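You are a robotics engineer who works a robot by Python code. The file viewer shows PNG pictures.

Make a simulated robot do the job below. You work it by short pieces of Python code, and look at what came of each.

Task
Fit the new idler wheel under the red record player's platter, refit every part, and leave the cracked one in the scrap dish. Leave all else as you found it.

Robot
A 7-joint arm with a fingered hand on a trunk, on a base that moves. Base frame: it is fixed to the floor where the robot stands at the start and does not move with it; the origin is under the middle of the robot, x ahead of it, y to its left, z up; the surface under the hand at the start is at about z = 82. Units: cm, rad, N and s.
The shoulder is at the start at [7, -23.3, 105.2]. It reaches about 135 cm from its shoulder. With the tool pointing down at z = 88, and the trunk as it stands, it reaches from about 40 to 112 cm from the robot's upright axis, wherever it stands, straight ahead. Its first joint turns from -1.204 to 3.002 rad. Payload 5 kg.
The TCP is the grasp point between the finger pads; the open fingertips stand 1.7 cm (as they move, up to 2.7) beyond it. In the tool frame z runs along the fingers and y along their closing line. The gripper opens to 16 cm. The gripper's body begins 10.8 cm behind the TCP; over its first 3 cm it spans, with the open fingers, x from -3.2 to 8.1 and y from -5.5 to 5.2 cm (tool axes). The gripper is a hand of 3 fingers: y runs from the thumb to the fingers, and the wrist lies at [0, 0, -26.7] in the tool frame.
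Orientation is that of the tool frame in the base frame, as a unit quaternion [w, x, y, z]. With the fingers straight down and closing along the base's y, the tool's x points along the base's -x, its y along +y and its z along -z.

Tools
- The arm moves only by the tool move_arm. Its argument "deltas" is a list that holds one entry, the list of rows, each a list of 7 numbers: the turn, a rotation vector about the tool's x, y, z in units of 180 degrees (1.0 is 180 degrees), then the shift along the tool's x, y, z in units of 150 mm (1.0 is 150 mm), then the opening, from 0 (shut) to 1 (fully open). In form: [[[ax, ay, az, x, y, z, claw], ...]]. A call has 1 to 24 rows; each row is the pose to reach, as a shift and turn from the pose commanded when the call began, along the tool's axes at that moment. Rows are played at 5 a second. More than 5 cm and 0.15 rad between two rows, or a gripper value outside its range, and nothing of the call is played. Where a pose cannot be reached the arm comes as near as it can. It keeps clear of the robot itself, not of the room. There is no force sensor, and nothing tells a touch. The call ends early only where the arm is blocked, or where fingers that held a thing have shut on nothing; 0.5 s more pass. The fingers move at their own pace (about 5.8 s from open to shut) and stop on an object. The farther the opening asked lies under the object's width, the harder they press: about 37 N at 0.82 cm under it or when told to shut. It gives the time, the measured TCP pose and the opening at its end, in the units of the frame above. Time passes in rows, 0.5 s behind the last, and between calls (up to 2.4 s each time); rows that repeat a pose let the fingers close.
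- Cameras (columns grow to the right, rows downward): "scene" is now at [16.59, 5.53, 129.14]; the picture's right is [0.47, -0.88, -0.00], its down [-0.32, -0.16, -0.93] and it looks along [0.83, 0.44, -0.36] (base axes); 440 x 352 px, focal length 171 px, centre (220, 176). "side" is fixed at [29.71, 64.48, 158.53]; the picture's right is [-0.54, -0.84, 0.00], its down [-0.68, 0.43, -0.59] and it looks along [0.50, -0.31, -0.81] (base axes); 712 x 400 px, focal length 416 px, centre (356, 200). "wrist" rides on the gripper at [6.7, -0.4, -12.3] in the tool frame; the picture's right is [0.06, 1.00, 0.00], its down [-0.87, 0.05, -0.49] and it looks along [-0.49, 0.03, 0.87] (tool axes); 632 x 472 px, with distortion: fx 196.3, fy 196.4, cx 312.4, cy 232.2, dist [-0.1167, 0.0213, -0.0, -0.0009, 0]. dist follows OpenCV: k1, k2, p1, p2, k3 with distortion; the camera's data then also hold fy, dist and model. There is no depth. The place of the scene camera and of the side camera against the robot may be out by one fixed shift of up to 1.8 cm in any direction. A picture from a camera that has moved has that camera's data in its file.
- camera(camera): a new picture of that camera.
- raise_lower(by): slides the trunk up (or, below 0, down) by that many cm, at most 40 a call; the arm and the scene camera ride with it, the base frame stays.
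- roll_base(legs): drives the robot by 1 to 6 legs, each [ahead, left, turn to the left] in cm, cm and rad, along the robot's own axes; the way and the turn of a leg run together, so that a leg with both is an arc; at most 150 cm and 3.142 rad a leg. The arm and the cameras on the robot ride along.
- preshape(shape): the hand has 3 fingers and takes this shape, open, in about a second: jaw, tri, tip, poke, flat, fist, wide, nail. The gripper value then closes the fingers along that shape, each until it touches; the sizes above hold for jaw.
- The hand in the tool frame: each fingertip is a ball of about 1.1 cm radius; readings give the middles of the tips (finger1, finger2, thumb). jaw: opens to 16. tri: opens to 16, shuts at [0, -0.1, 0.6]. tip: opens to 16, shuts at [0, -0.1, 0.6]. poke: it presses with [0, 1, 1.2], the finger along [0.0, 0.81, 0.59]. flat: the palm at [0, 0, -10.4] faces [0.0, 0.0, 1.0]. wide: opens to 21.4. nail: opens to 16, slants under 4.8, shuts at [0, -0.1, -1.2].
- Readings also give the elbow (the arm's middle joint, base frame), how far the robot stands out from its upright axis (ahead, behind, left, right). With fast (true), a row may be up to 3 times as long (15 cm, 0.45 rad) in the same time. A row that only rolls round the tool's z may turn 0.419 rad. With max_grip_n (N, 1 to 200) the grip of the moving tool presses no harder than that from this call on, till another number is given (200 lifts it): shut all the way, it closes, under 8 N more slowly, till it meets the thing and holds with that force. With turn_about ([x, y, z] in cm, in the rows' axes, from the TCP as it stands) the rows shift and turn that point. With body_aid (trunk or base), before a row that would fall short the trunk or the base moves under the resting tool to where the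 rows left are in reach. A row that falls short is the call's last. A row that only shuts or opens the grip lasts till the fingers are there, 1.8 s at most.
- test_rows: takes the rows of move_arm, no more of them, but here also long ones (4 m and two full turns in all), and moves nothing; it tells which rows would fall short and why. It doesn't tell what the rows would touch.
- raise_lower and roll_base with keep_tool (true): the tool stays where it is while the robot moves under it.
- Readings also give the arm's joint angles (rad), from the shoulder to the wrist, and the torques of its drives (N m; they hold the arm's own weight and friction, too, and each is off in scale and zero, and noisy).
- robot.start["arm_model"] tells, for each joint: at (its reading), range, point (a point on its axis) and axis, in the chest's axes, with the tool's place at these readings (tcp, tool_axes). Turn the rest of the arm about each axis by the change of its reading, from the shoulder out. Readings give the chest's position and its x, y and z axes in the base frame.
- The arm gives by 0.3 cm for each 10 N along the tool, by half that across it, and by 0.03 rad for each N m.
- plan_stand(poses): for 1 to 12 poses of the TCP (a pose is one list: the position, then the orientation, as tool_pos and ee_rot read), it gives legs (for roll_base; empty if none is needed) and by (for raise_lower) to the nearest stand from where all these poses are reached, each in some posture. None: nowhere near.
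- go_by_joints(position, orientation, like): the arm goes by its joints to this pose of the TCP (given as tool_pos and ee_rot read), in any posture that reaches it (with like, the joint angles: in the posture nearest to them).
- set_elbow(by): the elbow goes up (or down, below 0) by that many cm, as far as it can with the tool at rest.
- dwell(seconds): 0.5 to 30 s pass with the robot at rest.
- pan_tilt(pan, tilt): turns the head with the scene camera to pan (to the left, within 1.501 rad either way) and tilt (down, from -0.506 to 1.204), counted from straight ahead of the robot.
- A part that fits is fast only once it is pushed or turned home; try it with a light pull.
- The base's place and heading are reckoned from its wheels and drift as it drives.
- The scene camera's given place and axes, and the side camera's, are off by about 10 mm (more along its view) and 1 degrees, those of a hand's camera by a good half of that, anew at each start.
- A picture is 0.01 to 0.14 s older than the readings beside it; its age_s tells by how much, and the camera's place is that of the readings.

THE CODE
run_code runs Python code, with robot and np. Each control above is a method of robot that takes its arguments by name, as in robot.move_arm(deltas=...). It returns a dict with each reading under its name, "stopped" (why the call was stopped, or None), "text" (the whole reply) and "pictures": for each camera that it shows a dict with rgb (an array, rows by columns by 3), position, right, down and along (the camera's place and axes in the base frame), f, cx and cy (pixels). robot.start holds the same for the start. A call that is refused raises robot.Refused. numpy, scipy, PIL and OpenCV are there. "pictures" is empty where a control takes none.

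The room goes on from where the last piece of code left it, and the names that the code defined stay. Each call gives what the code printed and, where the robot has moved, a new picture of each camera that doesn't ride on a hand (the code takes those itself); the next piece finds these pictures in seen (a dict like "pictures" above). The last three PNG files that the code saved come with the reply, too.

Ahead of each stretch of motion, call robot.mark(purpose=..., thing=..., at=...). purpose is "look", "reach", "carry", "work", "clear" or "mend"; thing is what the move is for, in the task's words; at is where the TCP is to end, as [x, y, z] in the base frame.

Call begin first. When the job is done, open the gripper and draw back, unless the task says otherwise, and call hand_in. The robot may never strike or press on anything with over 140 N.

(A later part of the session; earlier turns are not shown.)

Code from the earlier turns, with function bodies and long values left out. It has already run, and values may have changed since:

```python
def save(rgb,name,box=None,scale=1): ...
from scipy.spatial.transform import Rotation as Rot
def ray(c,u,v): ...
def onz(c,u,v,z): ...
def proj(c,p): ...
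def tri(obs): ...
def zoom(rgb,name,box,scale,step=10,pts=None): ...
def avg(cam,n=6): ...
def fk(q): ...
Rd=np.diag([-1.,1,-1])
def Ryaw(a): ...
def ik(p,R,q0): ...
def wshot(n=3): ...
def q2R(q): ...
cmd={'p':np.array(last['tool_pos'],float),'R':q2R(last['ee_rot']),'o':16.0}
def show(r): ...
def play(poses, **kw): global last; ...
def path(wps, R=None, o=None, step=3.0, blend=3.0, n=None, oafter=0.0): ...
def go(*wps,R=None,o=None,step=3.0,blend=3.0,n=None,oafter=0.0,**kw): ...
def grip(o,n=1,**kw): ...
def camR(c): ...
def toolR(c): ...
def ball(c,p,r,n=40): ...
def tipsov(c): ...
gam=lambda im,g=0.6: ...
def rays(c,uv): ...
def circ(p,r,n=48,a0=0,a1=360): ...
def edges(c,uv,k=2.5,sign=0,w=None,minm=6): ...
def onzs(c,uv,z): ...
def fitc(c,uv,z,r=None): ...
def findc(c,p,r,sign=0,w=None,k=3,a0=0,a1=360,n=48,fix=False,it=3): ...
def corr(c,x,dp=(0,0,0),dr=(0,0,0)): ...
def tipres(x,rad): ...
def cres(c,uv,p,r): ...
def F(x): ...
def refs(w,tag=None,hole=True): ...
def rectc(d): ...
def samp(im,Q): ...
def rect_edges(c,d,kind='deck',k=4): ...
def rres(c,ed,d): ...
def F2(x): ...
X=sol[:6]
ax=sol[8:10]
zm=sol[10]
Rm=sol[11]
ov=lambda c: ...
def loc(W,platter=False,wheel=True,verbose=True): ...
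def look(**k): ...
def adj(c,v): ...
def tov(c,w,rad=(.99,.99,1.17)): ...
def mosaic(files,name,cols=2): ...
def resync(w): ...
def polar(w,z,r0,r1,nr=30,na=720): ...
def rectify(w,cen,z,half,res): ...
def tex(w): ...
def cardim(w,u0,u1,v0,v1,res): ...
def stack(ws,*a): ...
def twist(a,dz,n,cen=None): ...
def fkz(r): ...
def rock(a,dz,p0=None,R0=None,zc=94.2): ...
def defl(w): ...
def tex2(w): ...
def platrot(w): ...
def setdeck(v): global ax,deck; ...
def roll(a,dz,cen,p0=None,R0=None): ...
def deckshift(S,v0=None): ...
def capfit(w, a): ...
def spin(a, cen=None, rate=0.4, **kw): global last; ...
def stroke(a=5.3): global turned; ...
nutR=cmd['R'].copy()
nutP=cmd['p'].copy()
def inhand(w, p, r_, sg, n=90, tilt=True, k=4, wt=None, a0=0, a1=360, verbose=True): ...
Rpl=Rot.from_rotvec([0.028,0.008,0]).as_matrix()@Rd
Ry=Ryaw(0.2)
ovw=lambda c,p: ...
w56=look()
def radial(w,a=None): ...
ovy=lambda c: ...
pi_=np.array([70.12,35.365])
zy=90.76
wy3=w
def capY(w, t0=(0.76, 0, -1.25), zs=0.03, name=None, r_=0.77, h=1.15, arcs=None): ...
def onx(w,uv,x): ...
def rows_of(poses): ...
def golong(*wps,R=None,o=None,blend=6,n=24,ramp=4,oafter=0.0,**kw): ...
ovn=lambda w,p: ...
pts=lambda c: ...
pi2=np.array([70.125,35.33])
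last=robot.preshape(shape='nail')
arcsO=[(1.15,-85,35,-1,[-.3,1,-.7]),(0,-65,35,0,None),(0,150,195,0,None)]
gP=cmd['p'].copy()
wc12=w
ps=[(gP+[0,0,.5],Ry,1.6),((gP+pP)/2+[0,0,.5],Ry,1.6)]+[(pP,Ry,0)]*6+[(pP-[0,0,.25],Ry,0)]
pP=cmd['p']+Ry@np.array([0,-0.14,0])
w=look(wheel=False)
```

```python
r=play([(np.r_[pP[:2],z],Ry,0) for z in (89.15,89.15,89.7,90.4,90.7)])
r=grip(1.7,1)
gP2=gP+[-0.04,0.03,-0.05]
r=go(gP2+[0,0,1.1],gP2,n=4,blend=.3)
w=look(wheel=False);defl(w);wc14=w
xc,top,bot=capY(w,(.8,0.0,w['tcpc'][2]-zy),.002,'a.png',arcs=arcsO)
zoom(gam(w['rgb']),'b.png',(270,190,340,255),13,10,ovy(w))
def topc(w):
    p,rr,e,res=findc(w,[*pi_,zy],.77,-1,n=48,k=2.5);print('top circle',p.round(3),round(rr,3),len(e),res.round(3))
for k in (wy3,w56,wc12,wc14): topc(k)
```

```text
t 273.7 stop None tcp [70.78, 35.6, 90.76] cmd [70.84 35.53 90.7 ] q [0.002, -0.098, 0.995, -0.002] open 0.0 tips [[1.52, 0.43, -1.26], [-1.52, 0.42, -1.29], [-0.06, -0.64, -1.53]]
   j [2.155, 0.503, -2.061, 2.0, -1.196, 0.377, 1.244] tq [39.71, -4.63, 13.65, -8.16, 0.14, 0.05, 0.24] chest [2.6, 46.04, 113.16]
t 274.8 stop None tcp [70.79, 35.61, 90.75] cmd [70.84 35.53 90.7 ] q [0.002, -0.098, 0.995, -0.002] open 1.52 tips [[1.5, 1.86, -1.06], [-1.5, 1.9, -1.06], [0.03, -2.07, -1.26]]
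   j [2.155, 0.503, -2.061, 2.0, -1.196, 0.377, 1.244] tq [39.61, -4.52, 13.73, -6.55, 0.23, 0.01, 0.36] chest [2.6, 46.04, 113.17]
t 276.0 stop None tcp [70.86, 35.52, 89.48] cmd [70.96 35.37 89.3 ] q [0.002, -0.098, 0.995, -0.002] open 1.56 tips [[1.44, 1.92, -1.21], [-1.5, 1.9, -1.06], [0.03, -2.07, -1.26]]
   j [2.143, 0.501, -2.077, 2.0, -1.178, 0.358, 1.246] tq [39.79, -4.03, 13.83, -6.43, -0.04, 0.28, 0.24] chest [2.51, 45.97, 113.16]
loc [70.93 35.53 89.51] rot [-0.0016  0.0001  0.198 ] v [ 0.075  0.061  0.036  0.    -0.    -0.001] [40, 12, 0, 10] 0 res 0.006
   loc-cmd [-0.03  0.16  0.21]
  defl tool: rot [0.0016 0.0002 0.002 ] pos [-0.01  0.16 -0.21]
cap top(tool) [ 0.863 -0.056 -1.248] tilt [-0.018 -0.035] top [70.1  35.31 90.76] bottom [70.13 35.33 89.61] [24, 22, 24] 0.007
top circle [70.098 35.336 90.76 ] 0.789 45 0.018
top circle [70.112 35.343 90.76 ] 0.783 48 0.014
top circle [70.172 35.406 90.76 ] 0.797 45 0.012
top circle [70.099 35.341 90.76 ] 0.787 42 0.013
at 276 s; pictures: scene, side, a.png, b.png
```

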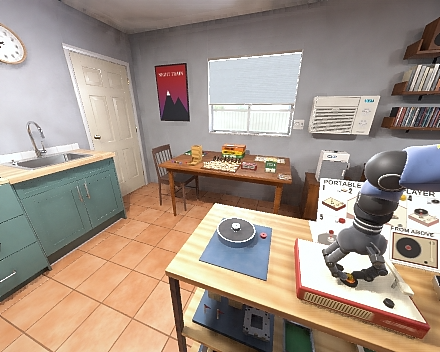

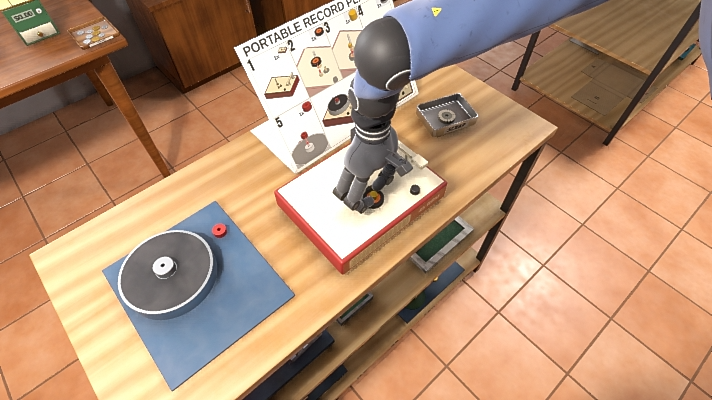

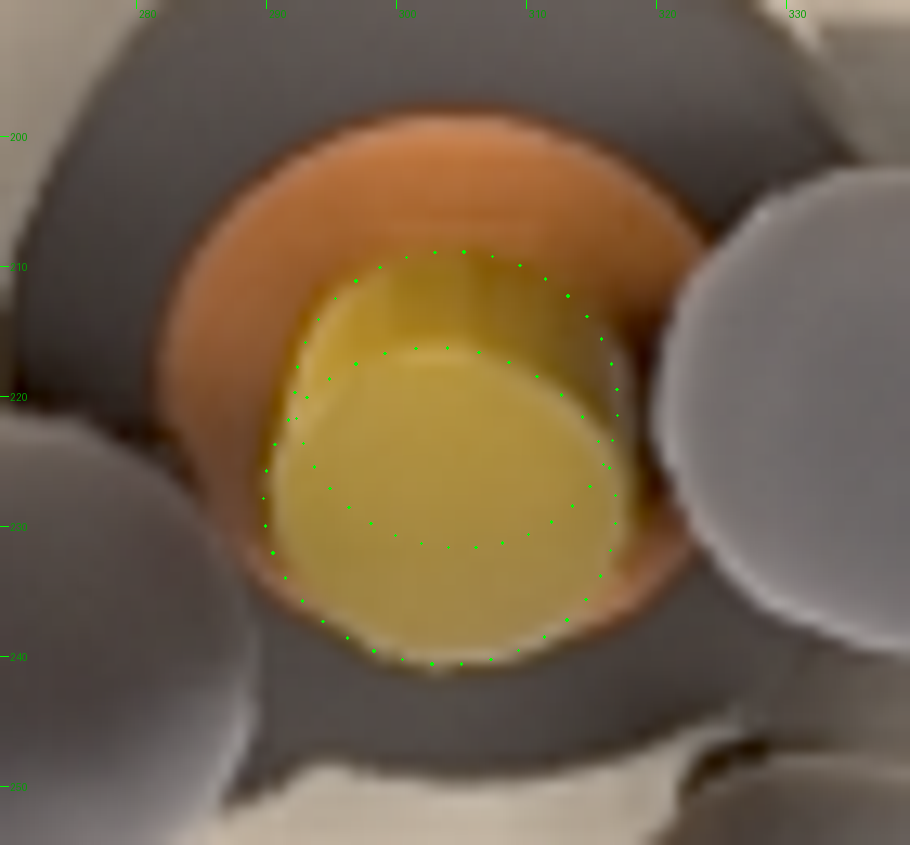

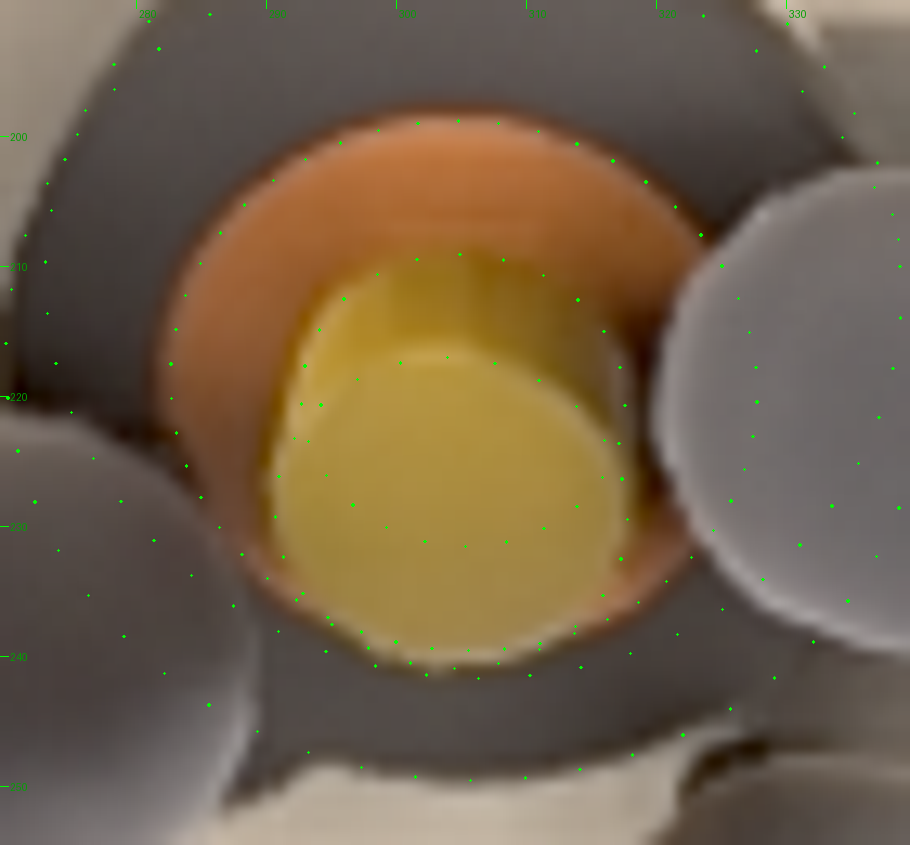

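```python
gP3=gP2+Ry@np.array([0.03,-0.08,0.05])
r=play([(gP3,Ry,0)]*6,max_grip_n=9)
w=look(wheel=False);defl(w);wc15=w
xc,top,bot=capY(w,(.8,0.0,w['tcpc'][2]-zy),.002,'a.png',arcs=arcsO)
r=go(gP3+[0,0,0.3],n=2)
w=look(wheel=False);defl(w);wc16=w
xc,top,bot=capY(w,(.8,0.0,w['tcpc'][2]-zy),.002,None,arcs=arcsO)
zoom(gam(w['rgb']),'b.png',(270,190,340,255),13,10,ovy(w))
```

```text
t 277.7 stop None tcp [71.0, 35.52, 89.52] cmd [70.95 35.28 89.25] q [0.002, -0.098, 0.995, -0.001] open 0.95 tips [[1.49, 1.48, -1.23], [-1.47, 1.49, -1.1], [0.03, -1.63, -1.39]]
   j [2.143, 0.503, -2.077, 2.0, -1.178, 0.356, 1.246] tq [38.33, -3.65, 11.25, -4.01, -1.29, 1.27, 0.15] chest [2.6, 46.06, 113.32]
loc [71.05 35.55 89.45] rot [-0.002  -0.0042  0.197 ] v [-0.135 -0.1    0.121 -0.     0.     0.   ] [40, 12, 0, 11] 0 res 0.006
   loc-cmd [0.1  0.27 0.2 ]
  defl tool: rot [ 0.0024 -0.004   0.003 ] pos [-0.15  0.24 -0.2 ]
cap top(tool) [ 0.971 -0.037 -1.31 ] tilt [-0.008 -0.04 ] top [70.1  35.33 90.76] bottom [70.15 35.34 89.61] [20, 22, 24] 0.007
t 278.5 stop None tcp [71.08, 35.69, 89.53] cmd [70.95 35.28 89.55] q [0.002, -0.098, 0.995, -0.002] open 0.85 tips [[1.49, 1.48, -1.23], [-1.56, 1.56, -1.11], [0.03, -1.63, -1.39]]
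   j [2.145, 0.503, -2.075, 2.002, -1.18, 0.356, 1.246] tq [40.43, -2.75, 12.8, -1.95, -1.75, 2.41, 0.36] chest [2.56, 45.91, 113.32]
loc [71.04 35.57 89.51] rot [-0.0032 -0.0036  0.1975] v [ 0.018 -0.045 -0.062 -0.001  0.    -0.001] [40, 13, 0, 17] 0 res 0.008
   loc-cmd [ 0.09  0.29 -0.04]
  defl tool: rot [ 0.0036 -0.0033  0.0025] pos [-0.15  0.26  0.04]
cap top(tool) [ 0.964 -0.032 -1.25 ] tilt [-0.016 -0.037] top [70.1  35.35 90.76] bottom [70.14 35.38 89.61] [23, 21, 24] 0.018
at 278 s; pictures: scene, side, a.png, b.png
```

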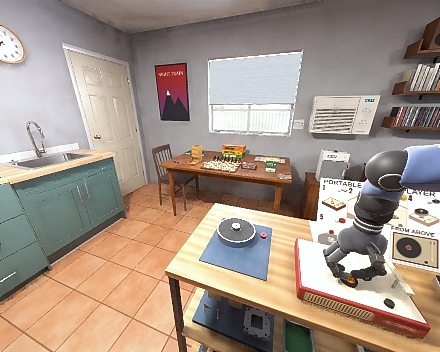

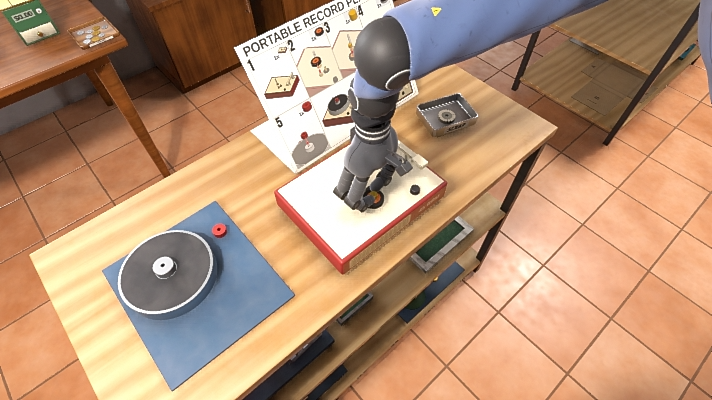

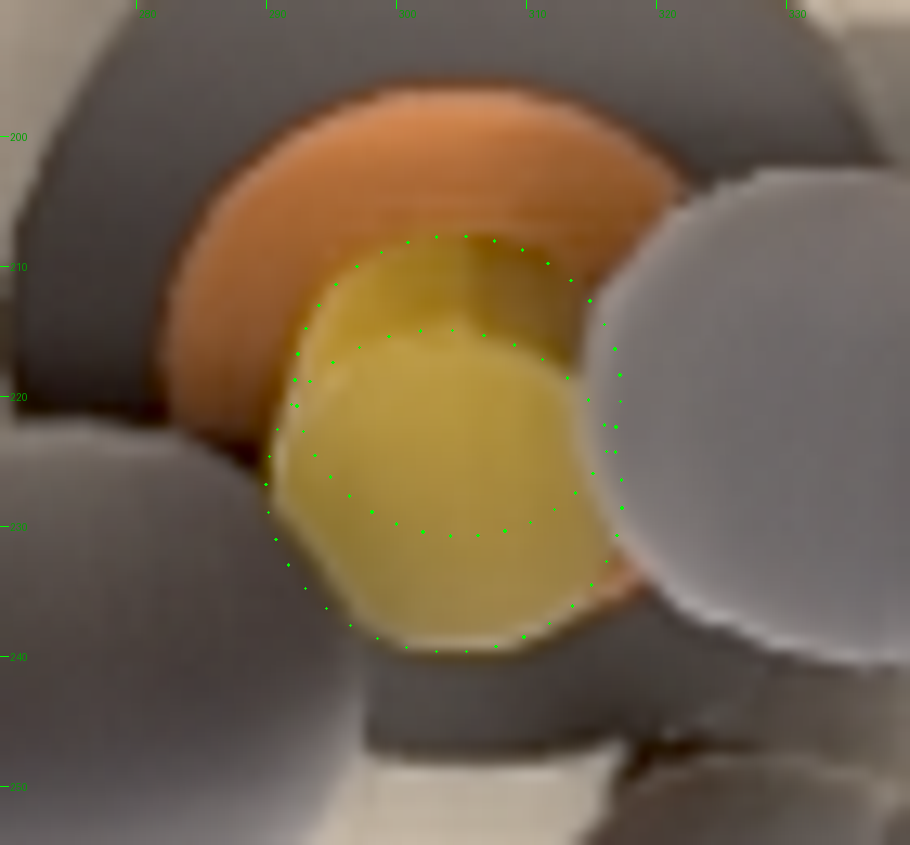

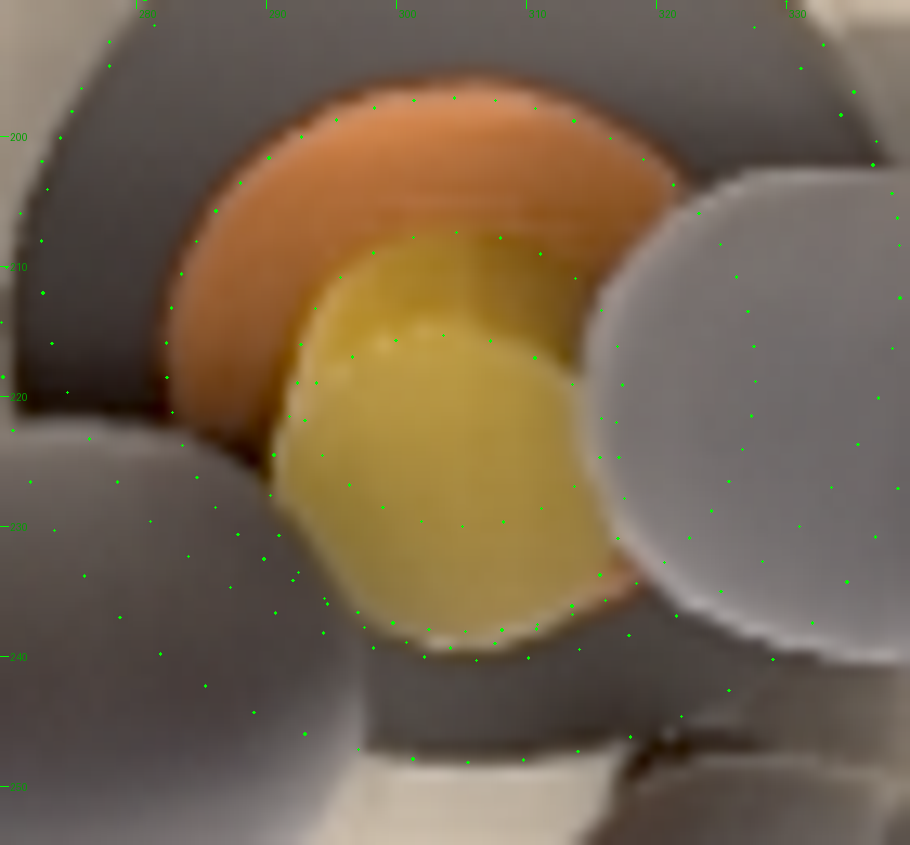

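```python
robot.mark(purpose='clear',thing='yellow cap',at=[70.95,35.35,96])
r=play([(gP3+[0,0.08,0.25],Ry,2.0)]*3)
w=look(wheel=False);defl(w);wc17=w;topc(w)
zoom(gam(w['rgb']),'b.png',(250,170,360,270),9,10,ovy(w))
robot.mark(purpose='reach',thing='platter',at=[79.5,76.7,85.85])
r=go(cmd['p']+[0,0,8],[70.8,44,98],[78.8,73,96],[79.5,76.6,92],[79.5,76.6,88.5],R=Rd,o=4.4,oafter=0.1,step=4.0,blend=5)
w=corr(wshot(5),X);wp0=w;print(w['tcpc'])
x,t,e=inhand(w,[79.45,76.7,85.95],Rm,1)
zoom(gam(w['rgb']),'a.png',(150,80,470,330),3.5,20,proj(w,np.vstack([circ(x[:3],Rm,90),circ(x[:3]+[0,0,1.61],1.87)])))
```

```text
t 279.8 stop None tcp [70.79, 35.56, 89.58] cmd [70.95 35.36 89.5 ] q [0.001, -0.098, 0.995, -0.002] open 2.01 tips [[1.47, 2.07, -1.21], [-1.49, 2.17, -1.1], [-0.04, -2.21, -1.35]]
   j [2.145, 0.503, -2.075, 2.002, -1.182, 0.36, 1.246] tq [39.91, -3.08, 14.09, -5.55, 0.22, 0.09, 0.12] chest [2.51, 45.89, 113.24]
loc [70.89 35.52 89.65] rot [-0.004  -0.0007  0.1977] v [ 0.068  0.057  0.042 -0.     0.    -0.001] [40, 12, 0, 16] 0 res 0.006
   loc-cmd [-0.06  0.15  0.15]
  defl tool: rot [ 0.0041 -0.0003  0.0023] pos [ 0.03  0.16 -0.15]
top circle [70.096 35.382 90.76 ] 0.792 46 0.017
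t 285.3 stop None tcp [79.45, 76.64, 88.53] cmd [79.5 76.6 88.5] q [0.002, 0.0, 1.0, -0.001] open 4.28 tips [[1.52, 3.32, -1.16], [-1.46, 3.19, -1.02], [-0.03, -3.42, -1.27]]
   j [1.998, -0.225, -1.991, 1.236, -1.211, 0.55, 1.473] tq [45.67, 7.25, 11.85, -11.0, 0.12, 0.21, 0.22] chest [2.46, 46.17, 113.16]
[79.50561017 76.65062446 88.5215504 ]
circle at [79.499 76.722 85.901] tilt [-0.0005  0.0028] in tool [0.022 0.073 2.62 ] 68 0.01
at 285 s; pictures: scene, side, b.png, a.png
```

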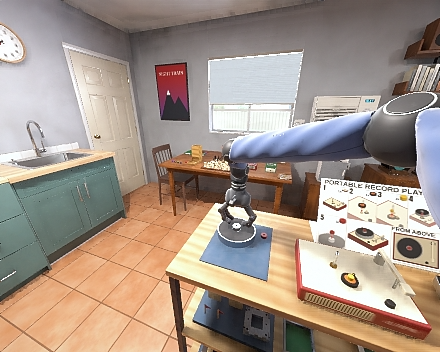

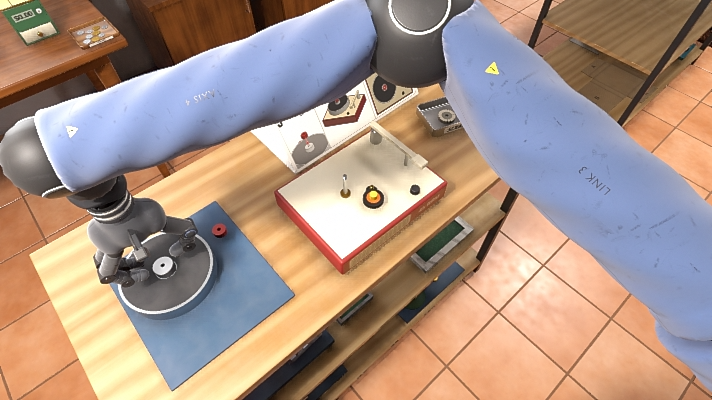

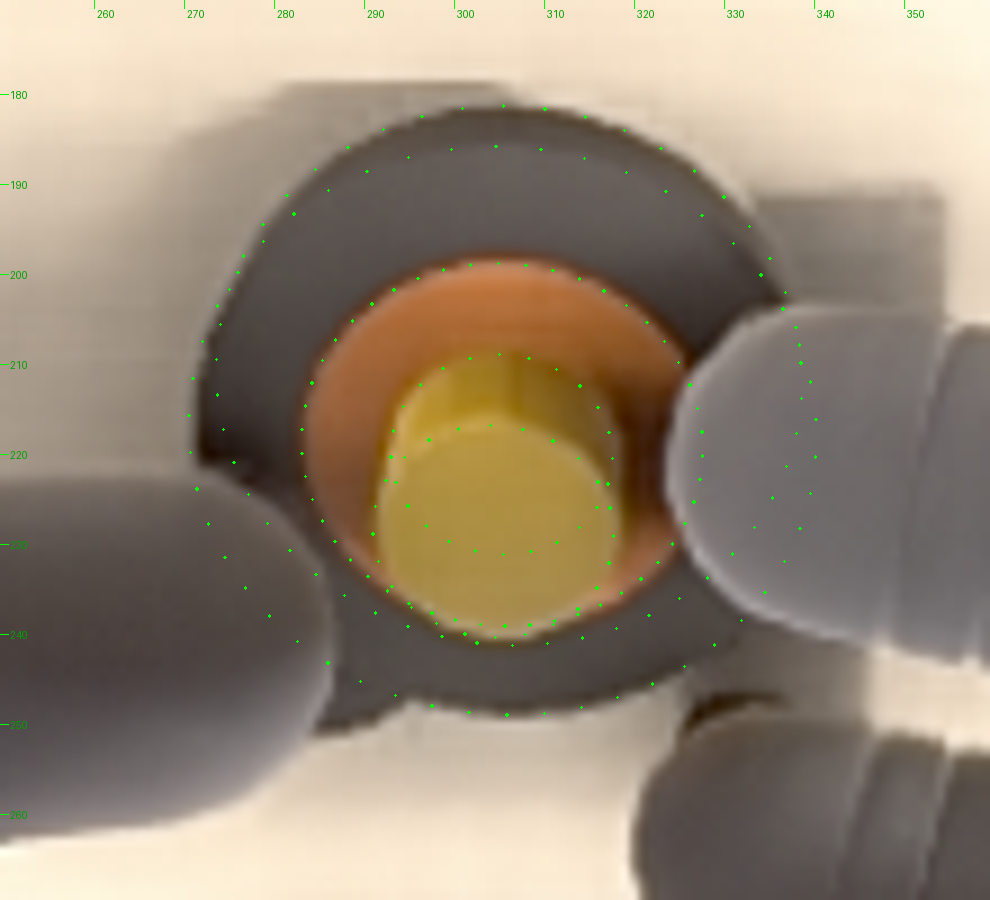

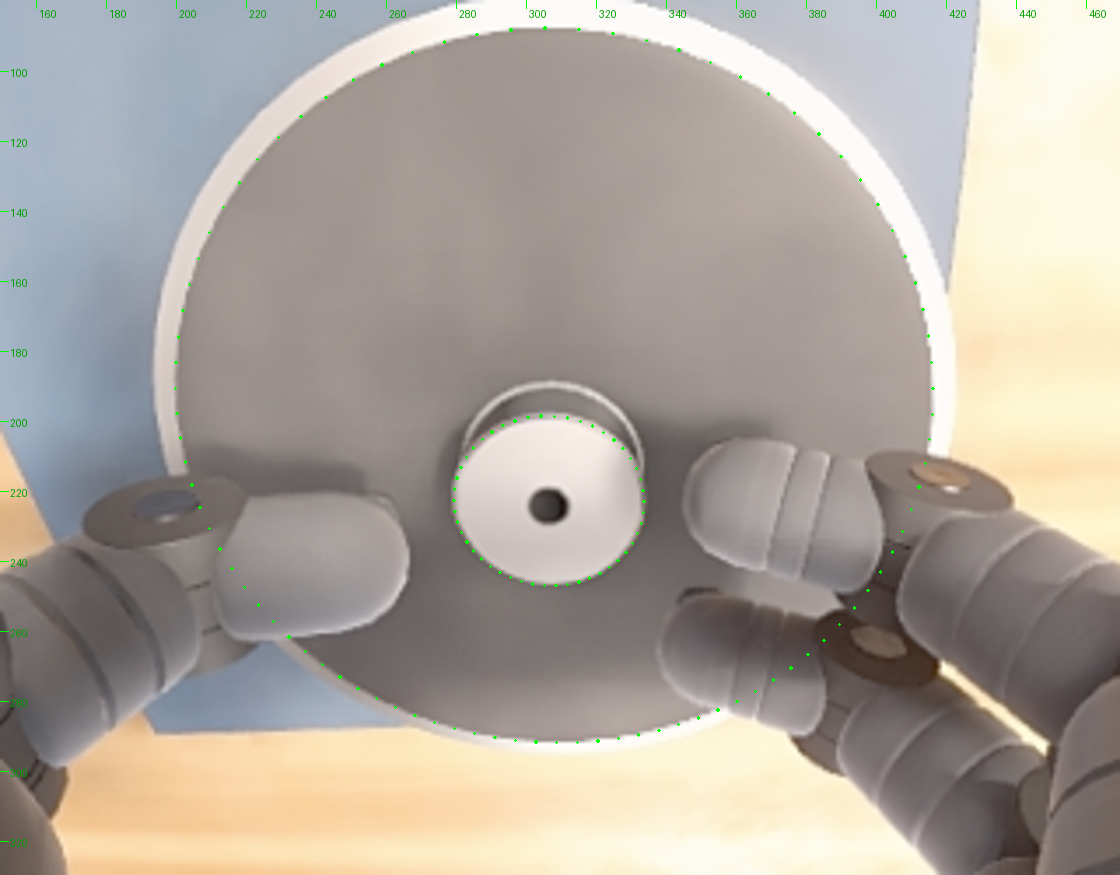

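```python
S83=avg('side',8)
try: print(deckshift(S83))
except Exception as ex: print(ex)
pP=cmd['p']+[0.0,-0.07,-2.7]
r=go(pP,n=4)
r=grip(1.0,7,max_grip_n=25)
w=corr(wshot(),X);x,t,e=inhand(w,w['tcpc']+[0,.15,.07],Rm,1)
if 2.4<last['opening']<3.0:
    robot.mark(purpose='carry',thing='platter',at=[74.85,38.97,91.55])
    r=go(pP+[0,0,1.5],R=Rpl,n=4)
    w=corr(wshot(),X);x,t,e=inhand(w,w['tcpc']+[0,.15,-.1],Rm,1);wp1=w
zoom(gam(w['rgb']),'a.png',(150,60,470,330),3.5,20,proj(w,np.vstack([circ(x[:3],Rm,90),circ(x[:3]+[0,0,1.61],1.87)])))
```

```text
[ 0.0692  0.6444 -0.0113]
t 286.4 stop None tcp [79.48, 76.54, 85.87] cmd [79.5  76.53 85.8 ] q [0.001, 0.001, 1.0, -0.002] open 4.28 tips [[1.52, 3.32, -1.16], [-1.46, 3.19, -1.02], [-0.03, -3.42, -1.27]]
   j [1.976, -0.229, -2.012, 1.243, -1.185, 0.532, 1.487] tq [46.25, 7.73, 12.41, -9.67, 0.25, 0.04, 0.33] chest [2.54, 46.37, 113.07]
t 288.5 stop None tcp [79.48, 76.55, 85.85] cmd [79.5  76.53 85.8 ] q [0.001, 0.0, 1.0, 0.001] open 2.71 tips [[1.53, 2.4, -1.19], [-1.49, 2.38, -1.17], [0.02, -2.59, -1.41]]
   j [1.974, -0.223, -2.009, 1.248, -1.18, 0.529, 1.491] tq [47.3, 8.87, 12.38, -11.16, -0.13, -0.02, 0.19] chest [2.54, 46.37, 113.07]
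circle at [79.449 76.831 85.982] tilt [-0.0049  0.0032] in tool [ 0.017  0.163 -0.13 ] 75 0.009
t 289.6 stop None tcp [79.4, 76.72, 87.41] cmd [79.5  76.53 87.3 ] q [-0.005, -0.001, 1.0, 0.012] open 2.64 tips [[1.53, 2.4, -1.19], [-1.51, 2.47, -1.05], [0.0, -2.51, -1.37]]
   j [1.983, -0.206, -1.99, 1.253, -1.182, 0.543, 1.484] tq [49.48, 7.97, 14.73, -12.18, 0.26, 0.14, 0.23] chest [2.56, 46.37, 113.07]
circle at [79.309 76.841 87.542] tilt [-0.0153  0.0199] in tool [ 0.02   0.16  -0.104] 71 0.006
at 290 s; pictures: scene, side, a.png
```

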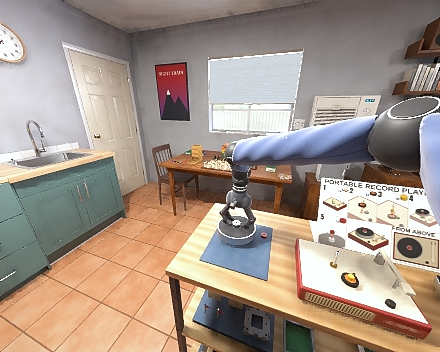

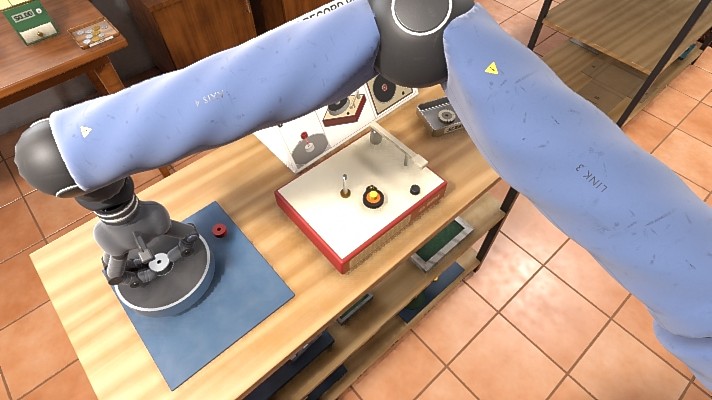

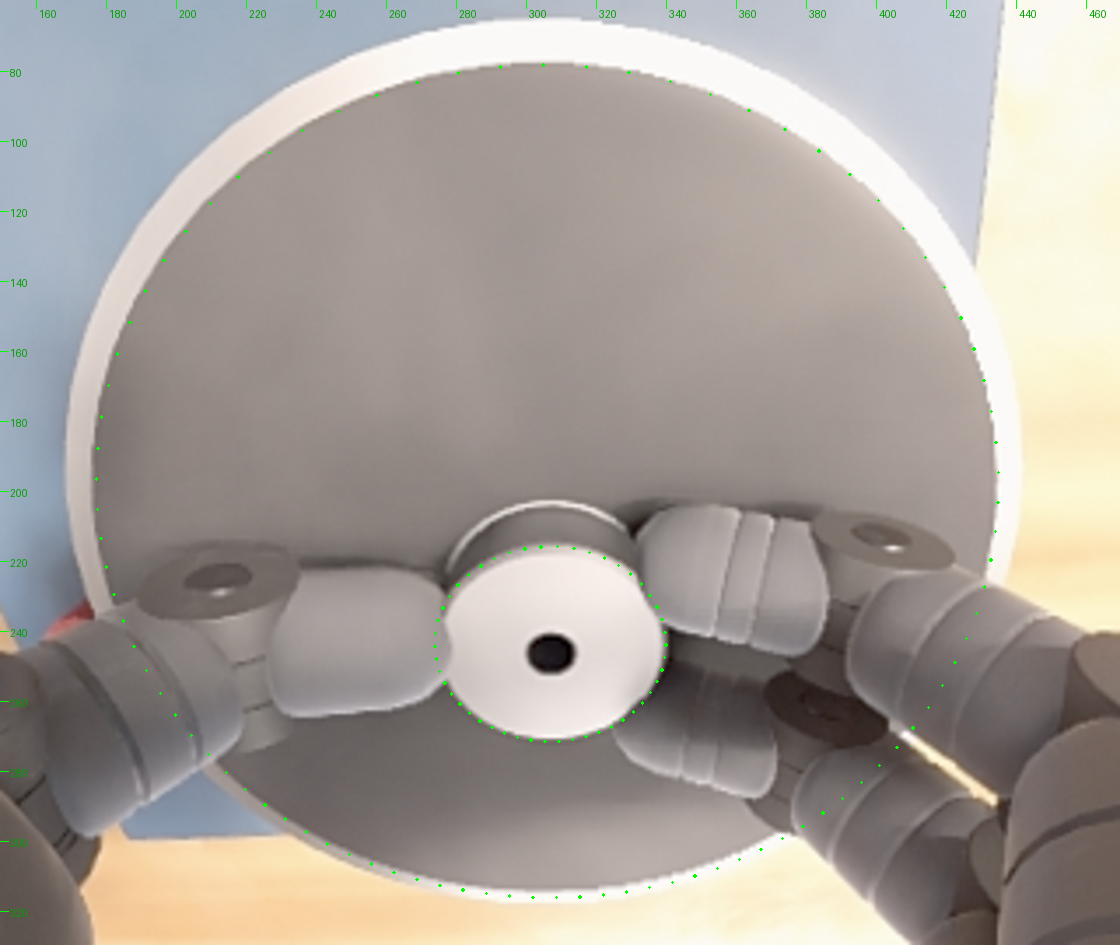

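```python
Rpl2=Rot.from_rotvec([0.015,-0.019,0]).as_matrix()@Rpl
hP=np.r_[ax,98.15]-Rpl2@np.array([0.02,0.16,-0.1])+[0.04,-0.1,0]
print(hP)
r=go([79.4,75.5,99.6],np.r_[hP[:2],99.6],hP,R=Rpl2,step=3.4,blend=7)
w=look(wheel=False);defl(w);wp2=w
x,t,e=inhand(w,w['tcpc']+[0,.15,.1],Rm,1)
def bore(x,dz=-3.25): return x[:3]+Rot.from_rotvec([x[3],x[4],0]).as_matrix()[:,2]*dz
print('bore bottom',bore(x).round(3),'ax',ax)
zoom(gam(w['rgb']),'a.png',(100,40,520,350),3,20,np.vstack([e]+[k for k in w['ed'] if len(k)]))
S84=avg('side',8);print(deckshift(S84))
```

```text
[74.86156596 38.8804794  98.04344131]
t 295.4 stop None tcp [74.87, 39.15, 98.14] cmd [74.86 38.88 98.04] q [0.008, -0.002, 1.0, 0.019] open 2.59 tips [[1.53, 2.4, -1.19], [-1.46, 2.27, -1.14], [-0.02, -2.63, -1.24]]
   j [2.244, 0.44, -2.066, 1.874, -1.173, 0.506, 1.396] tq [42.97, -2.61, 16.07, -11.23, 0.27, 0.02, 0.23] chest [2.58, 46.06, 113.05]
loc [74.81 39.11 98.19] rot [ 0.0378 -0.0152  0.0023] v [-0.012 -0.106  0.04  -0.002  0.    -0.   ] [38, 7, 0, 5] 0 res 0.008
   loc-cmd [-0.05  0.23  0.15]
  defl tool: rot [ 0.0052 -0.0042 -0.0021] pos [ 0.05  0.24 -0.14]
circle at [74.781 39.233 98.232] tilt [ 0.016  -0.0088] in tool [ 0.028  0.121 -0.037] 72 0.005
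bore bottom [74.809 39.285 94.983] ax [74.80037833 39.13603109]
[ 0.5863  0.0344 -0.0745]
at 295 s; pictures: scene, side, a.png
```

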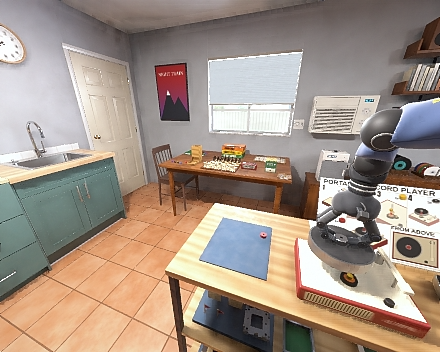

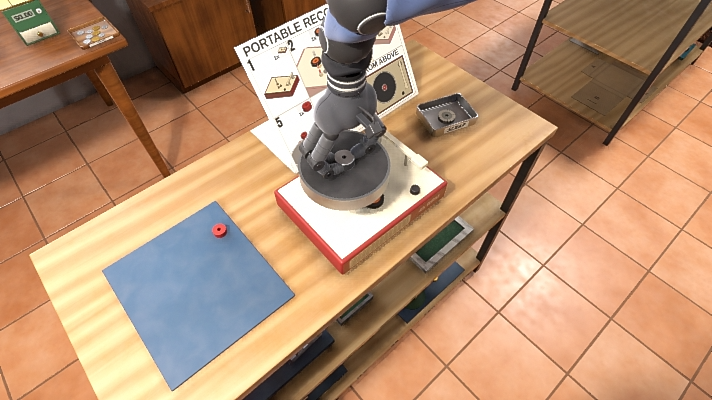

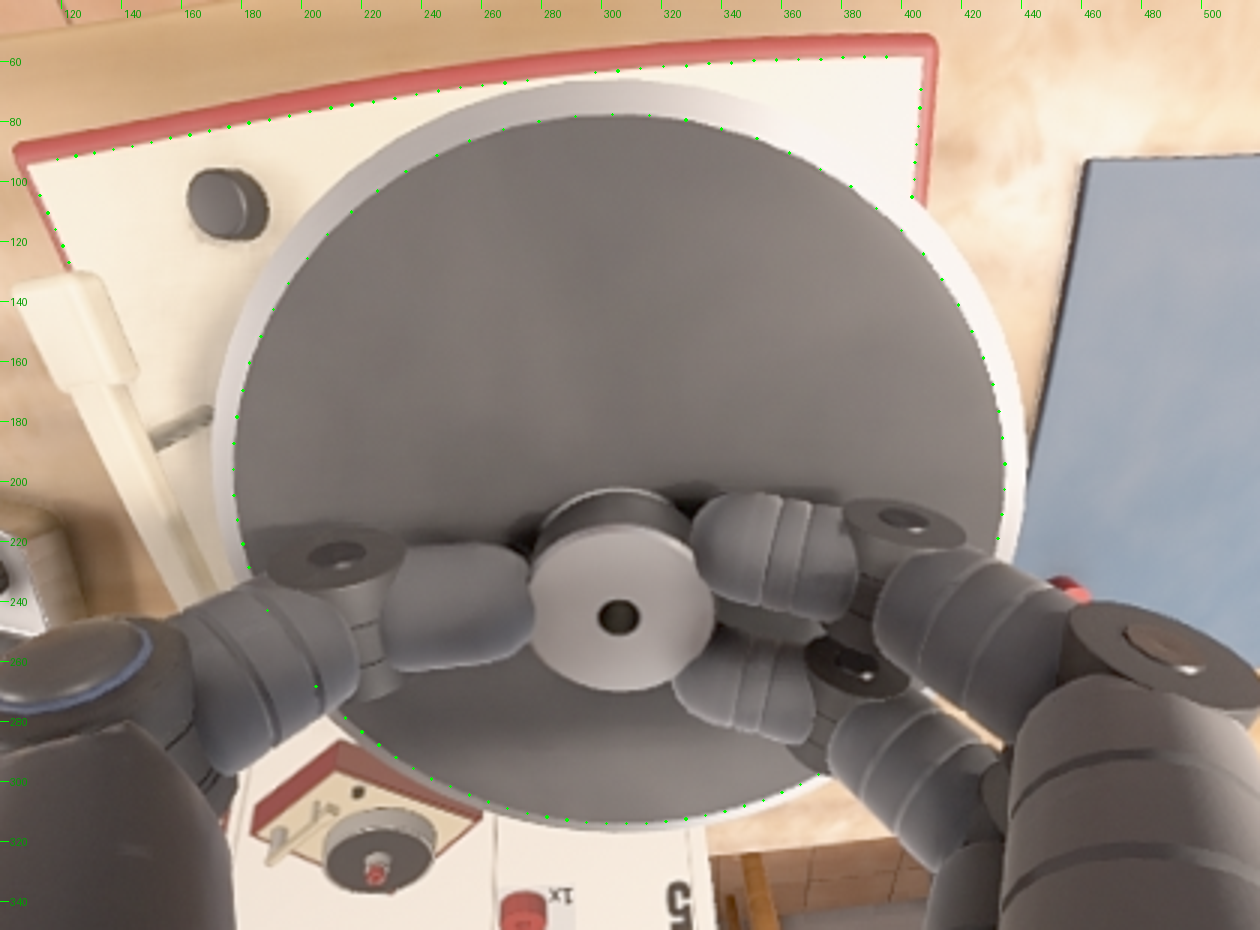

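```python
Rpl3=Rot.from_rotvec([-0.016,0.008,0]).as_matrix()@Rpl2
sP=cmd['p']+[0.02,-0.10,0]
r=play([(sP+[0,0,dz],Rpl3,cmd['o']) for dz in (-.1,-.3,-.6,-.9,-1.1)])
w=look(wheel=False);defl(w);wp3=w
x,t,e=inhand(w,w['tcpc']+[0,.15,.1],Rm,1)
print('bore bottom',bore(x).round(3),'ax',ax)
```

```text
t 296.8 stop None tcp [74.8, 38.74, 97.03] cmd [74.88 38.78 96.94] q [0.003, 0.0, 1.0, 0.012] open 2.59 tips [[1.53, 2.4, -1.19], [-1.46, 2.27, -1.14], [-0.02, -2.63, -1.24]]
   j [2.231, 0.433, -2.073, 1.869, -1.18, 0.503, 1.391] tq [43.42, -2.08, 15.65, -9.98, -0.05, 0.07, 0.3] chest [2.58, 46.07, 113.05]
loc [74.83 38.91 97.14] rot [ 0.0252 -0.0033  0.002 ] v [-0.01  -0.018  0.037  0.     0.    -0.001] [40, 8, 0, 5] 0 res 0.008
   loc-cmd [-0.05  0.13  0.19]
  defl tool: rot [ 0.0018 -0.0003 -0.0018] pos [ 0.05  0.13 -0.19]
circle at [74.809 39.031 97.161] tilt [0.016  0.0012] in tool [ 0.025  0.122 -0.023] 74 0.007
bore bottom [74.805 39.083 93.912] ax [74.80037833 39.13603109]
at 297 s; pictures: scene, side
```

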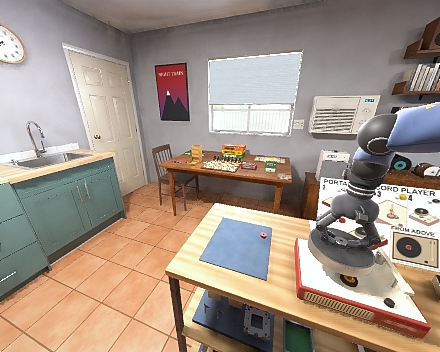

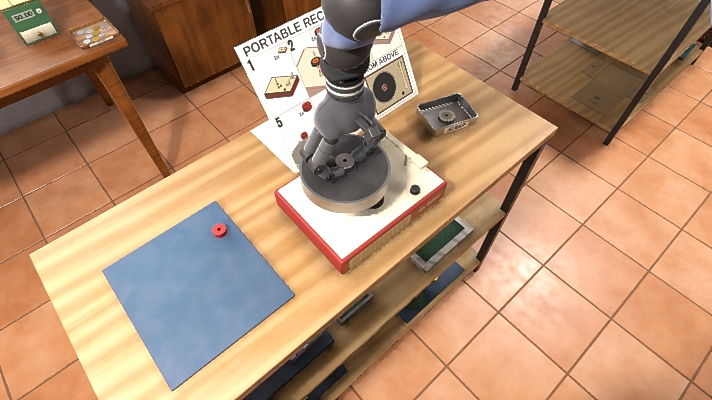

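```python
sP=cmd['p']+[0,0.08,0]
Rpl4=Rot.from_rotvec([-0.005,0,0]).as_matrix()@Rpl3
r=play([(np.r_[sP[:2],z],Rpl4,cmd['o']) for z in (96.75,96.3,95.7,95.1,94.5,94.2)])
w=look(wheel=False);defl(w)
x,t,e=inhand(w,w['tcpc']+[0,.15,.05],Rm,1)
if w['tcpc'][2]-cmd['p'][2]<0.45 and not last['stopped']:
    r=go(np.r_[sP[:2],91.35],n=6)
    w=look(wheel=False);defl(w);wp4=w
    x,t,e=inhand(w,w['tcpc']+[0,.15,.05],Rm,1)
zoom(gam(w['rgb']),'a.png',(100,40,520,350),3,20,proj(w,np.vstack([circ([*ax,zm],Rm,90),circ([*ax,93.27],1.87)])))
```

```text
t 298.3 stop None tcp [74.83, 39.01, 94.45] cmd [74.88 38.86 94.2 ] q [0.003, 0.0, 1.0, 0.011] open 2.63 tips [[1.45, 2.32, -1.23], [-1.5, 2.24, -1.12], [-0.02, -2.63, -1.24]]
   j [2.201, 0.429, -2.087, 1.881, -1.154, 0.464, 1.405] tq [43.85, -0.97, 15.85, -9.78, -0.38, -0.08, 0.23] chest [2.69, 46.01, 113.32]
loc [74.81 39.01 94.47] rot [ 0.0237 -0.0051  0.0023] v [-0.003 -0.025  0.051 -0.001  0.    -0.   ] [40, 1, 3, 19] 0 res 0.006
   loc-cmd [-0.07  0.15  0.27]
  defl tool: rot [-0.0018 -0.0021 -0.0021] pos [ 0.07  0.16 -0.27]
circle at [74.792 39.113 94.49 ] tilt [ 0.014  -0.0095] in tool [ 0.019  0.103 -0.017] 73 0.007
t 299.7 stop None tcp [74.81, 39.21, 91.61] cmd [74.88 38.86 91.35] q [0.002, 0.001, 1.0, 0.011] open 2.64 tips [[1.45, 2.32, -1.23], [-1.5, 2.24, -1.12], [-0.02, -2.63, -1.24]]
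   j [2.164, 0.431, -2.093, 1.89, -1.141, 0.424, 1.415] tq [42.02, -0.74, 14.01, -7.43, -0.45, 0.19, 0.27] chest [2.71, 46.01, 113.33]
loc [74.82 39.04 91.64] rot [ 0.0221 -0.004   0.0012] v [-0.114  0.058  0.077 -0.002 -0.001  0.   ] [40, 16, 10, 23] 0 res 0.006
   loc-cmd [-0.06  0.18  0.29]
  defl tool: rot [-0.0001 -0.001  -0.001 ] pos [ 0.06  0.19 -0.29]
circle at [74.8   39.133 91.67 ] tilt [ 0.003  -0.0036] in tool [ 0.021  0.094 -0.028] 71 0.006
at 300 s; pictures: scene, side, a.png
```

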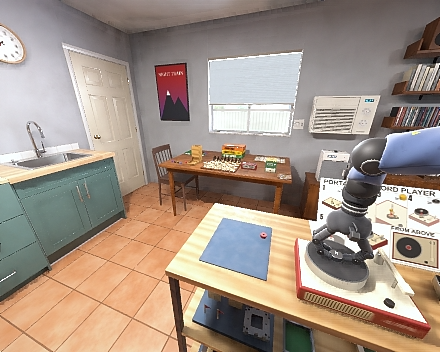

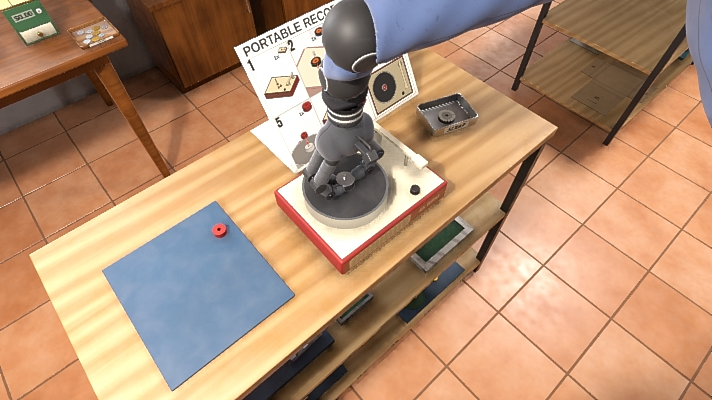

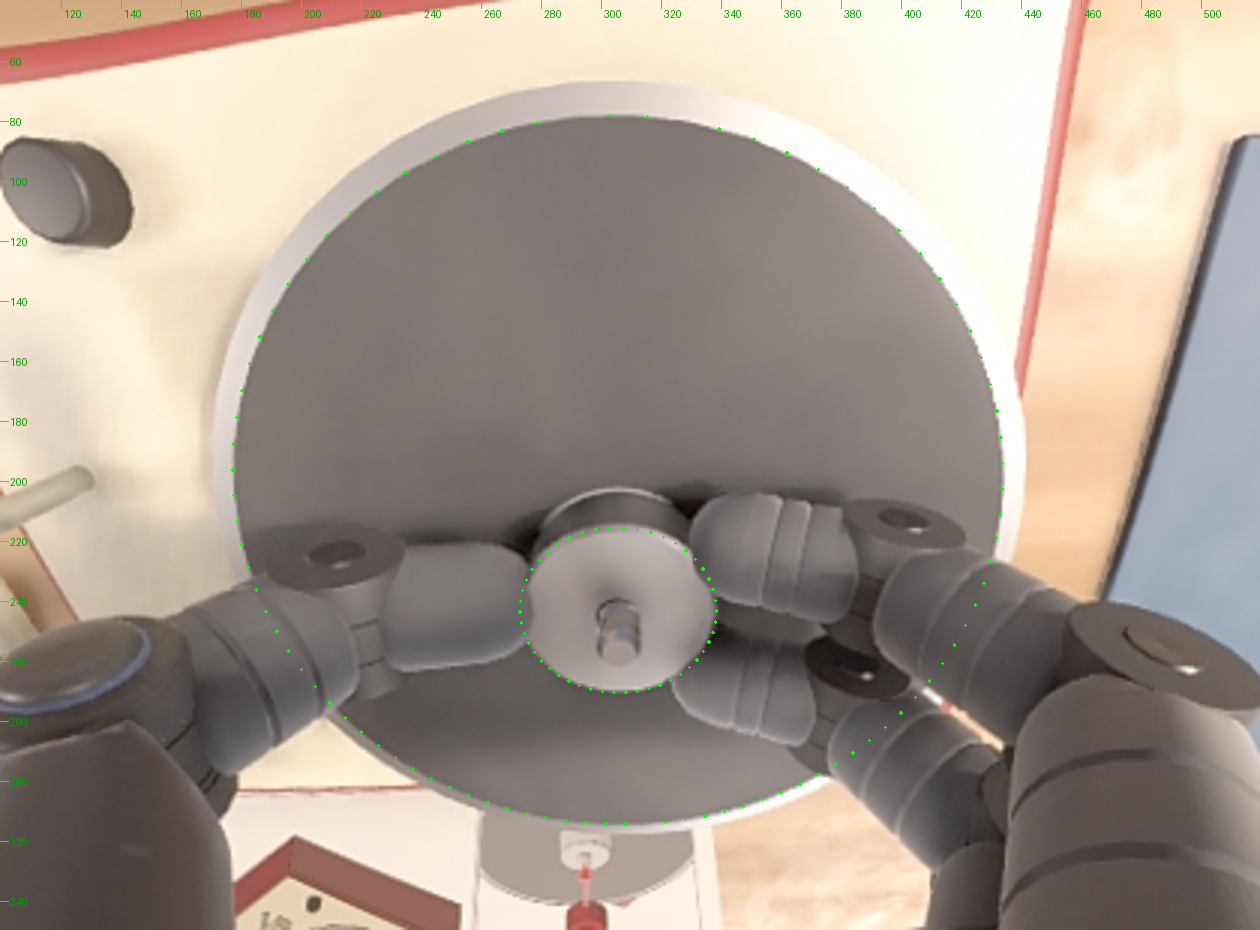

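```python
robot.mark(purpose='clear',thing='platter',at=[74.9,38.9,97])
r=grip(4.3,1)
w=look(wheel=False);wp5=w
x,t,e=inhand(w,[*ax,zm],Rm,1)
robot.mark(purpose='reach',thing='red platter nut',at=[float(x) for x in nutP])
r=go(cmd['p']+[0,0,6.5],[82.8,62,97],nutP+[0,0,8],nutP+[0,0,2.2],R=nutR,o=3.3,oafter=0.2,blend=5,n=24)
w=corr(wshot(5),X);wr0=w;print(w['tcpc'])
red=[1,-.5,-.5]
x,t,e=inhand(w,[83.85,64.9,84.0],.43,1,tilt=False)
p_,rr,e,res=findc(w,[83.85,64.9,83.97],.43,1);print(p_,rr,w['Rt'].T@(p_-w['tcpc']))
zoom(gam(w['rgb']),'a.png',(230,140,390,270),6,10,proj(w,np.vstack([circ(p_,.43,12),circ(p_,1.39),circ(p_-[0,0,1.3],1.39)])))
```

```text
t 301.2 stop None tcp [74.75, 39.03, 91.37] cmd [74.88 38.86 91.35] q [0.002, -0.001, 1.0, 0.01] open 4.54 tips [[1.51, 3.13, -1.14], [-1.52, 3.17, -1.02], [0.06, -3.59, -1.31]]
   j [2.169, 0.426, -2.107, 1.89, -1.127, 0.426, 1.417] tq [40.06, -2.39, 14.39, -8.42, 0.25, 0.02, 0.09] chest [2.5, 45.96, 113.37]
loc [74.8  38.97 91.48] rot [ 0.0218 -0.0041  0.002 ] v [-0.138  0.028  0.03  -0.002 -0.001 -0.001] [40, 16, 10, 24] 0 res 0.006
   loc-cmd [-0.08  0.11  0.13]
circle at [74.822 39.137 91.674] tilt [-0.0026  0.0038] in tool [-0.025  0.174 -0.186] 71 0.009
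t 306.3 stop None tcp [83.88, 64.95, 84.71] cmd [84.   65.   84.62] q [-0.002, 0.833, -0.553, 0.001] open 3.2 tips [[1.49, 2.71, -1.21], [-1.54, 2.71, -1.14], [0.04, -2.85, -1.28]]
   j [2.061, -0.103, -2.215, 1.382, -0.962, 0.593, -0.457] tq [47.6, 6.0, 11.39, -10.87, 0.18, -0.02, 0.27] chest [2.6, 46.11, 113.1]
[84.07995957 64.99378094 84.74287657]
circle at [83.808 65.048 83.166] tilt [ 0. -0.] in tool [-0.158  0.234  1.576] 90 0.001
[83.96269095 64.67664054 83.97      ] 0.4027976933522245 [0.2455058  0.23411555 0.77238913]
at 306 s; pictures: scene, side, a.png
```

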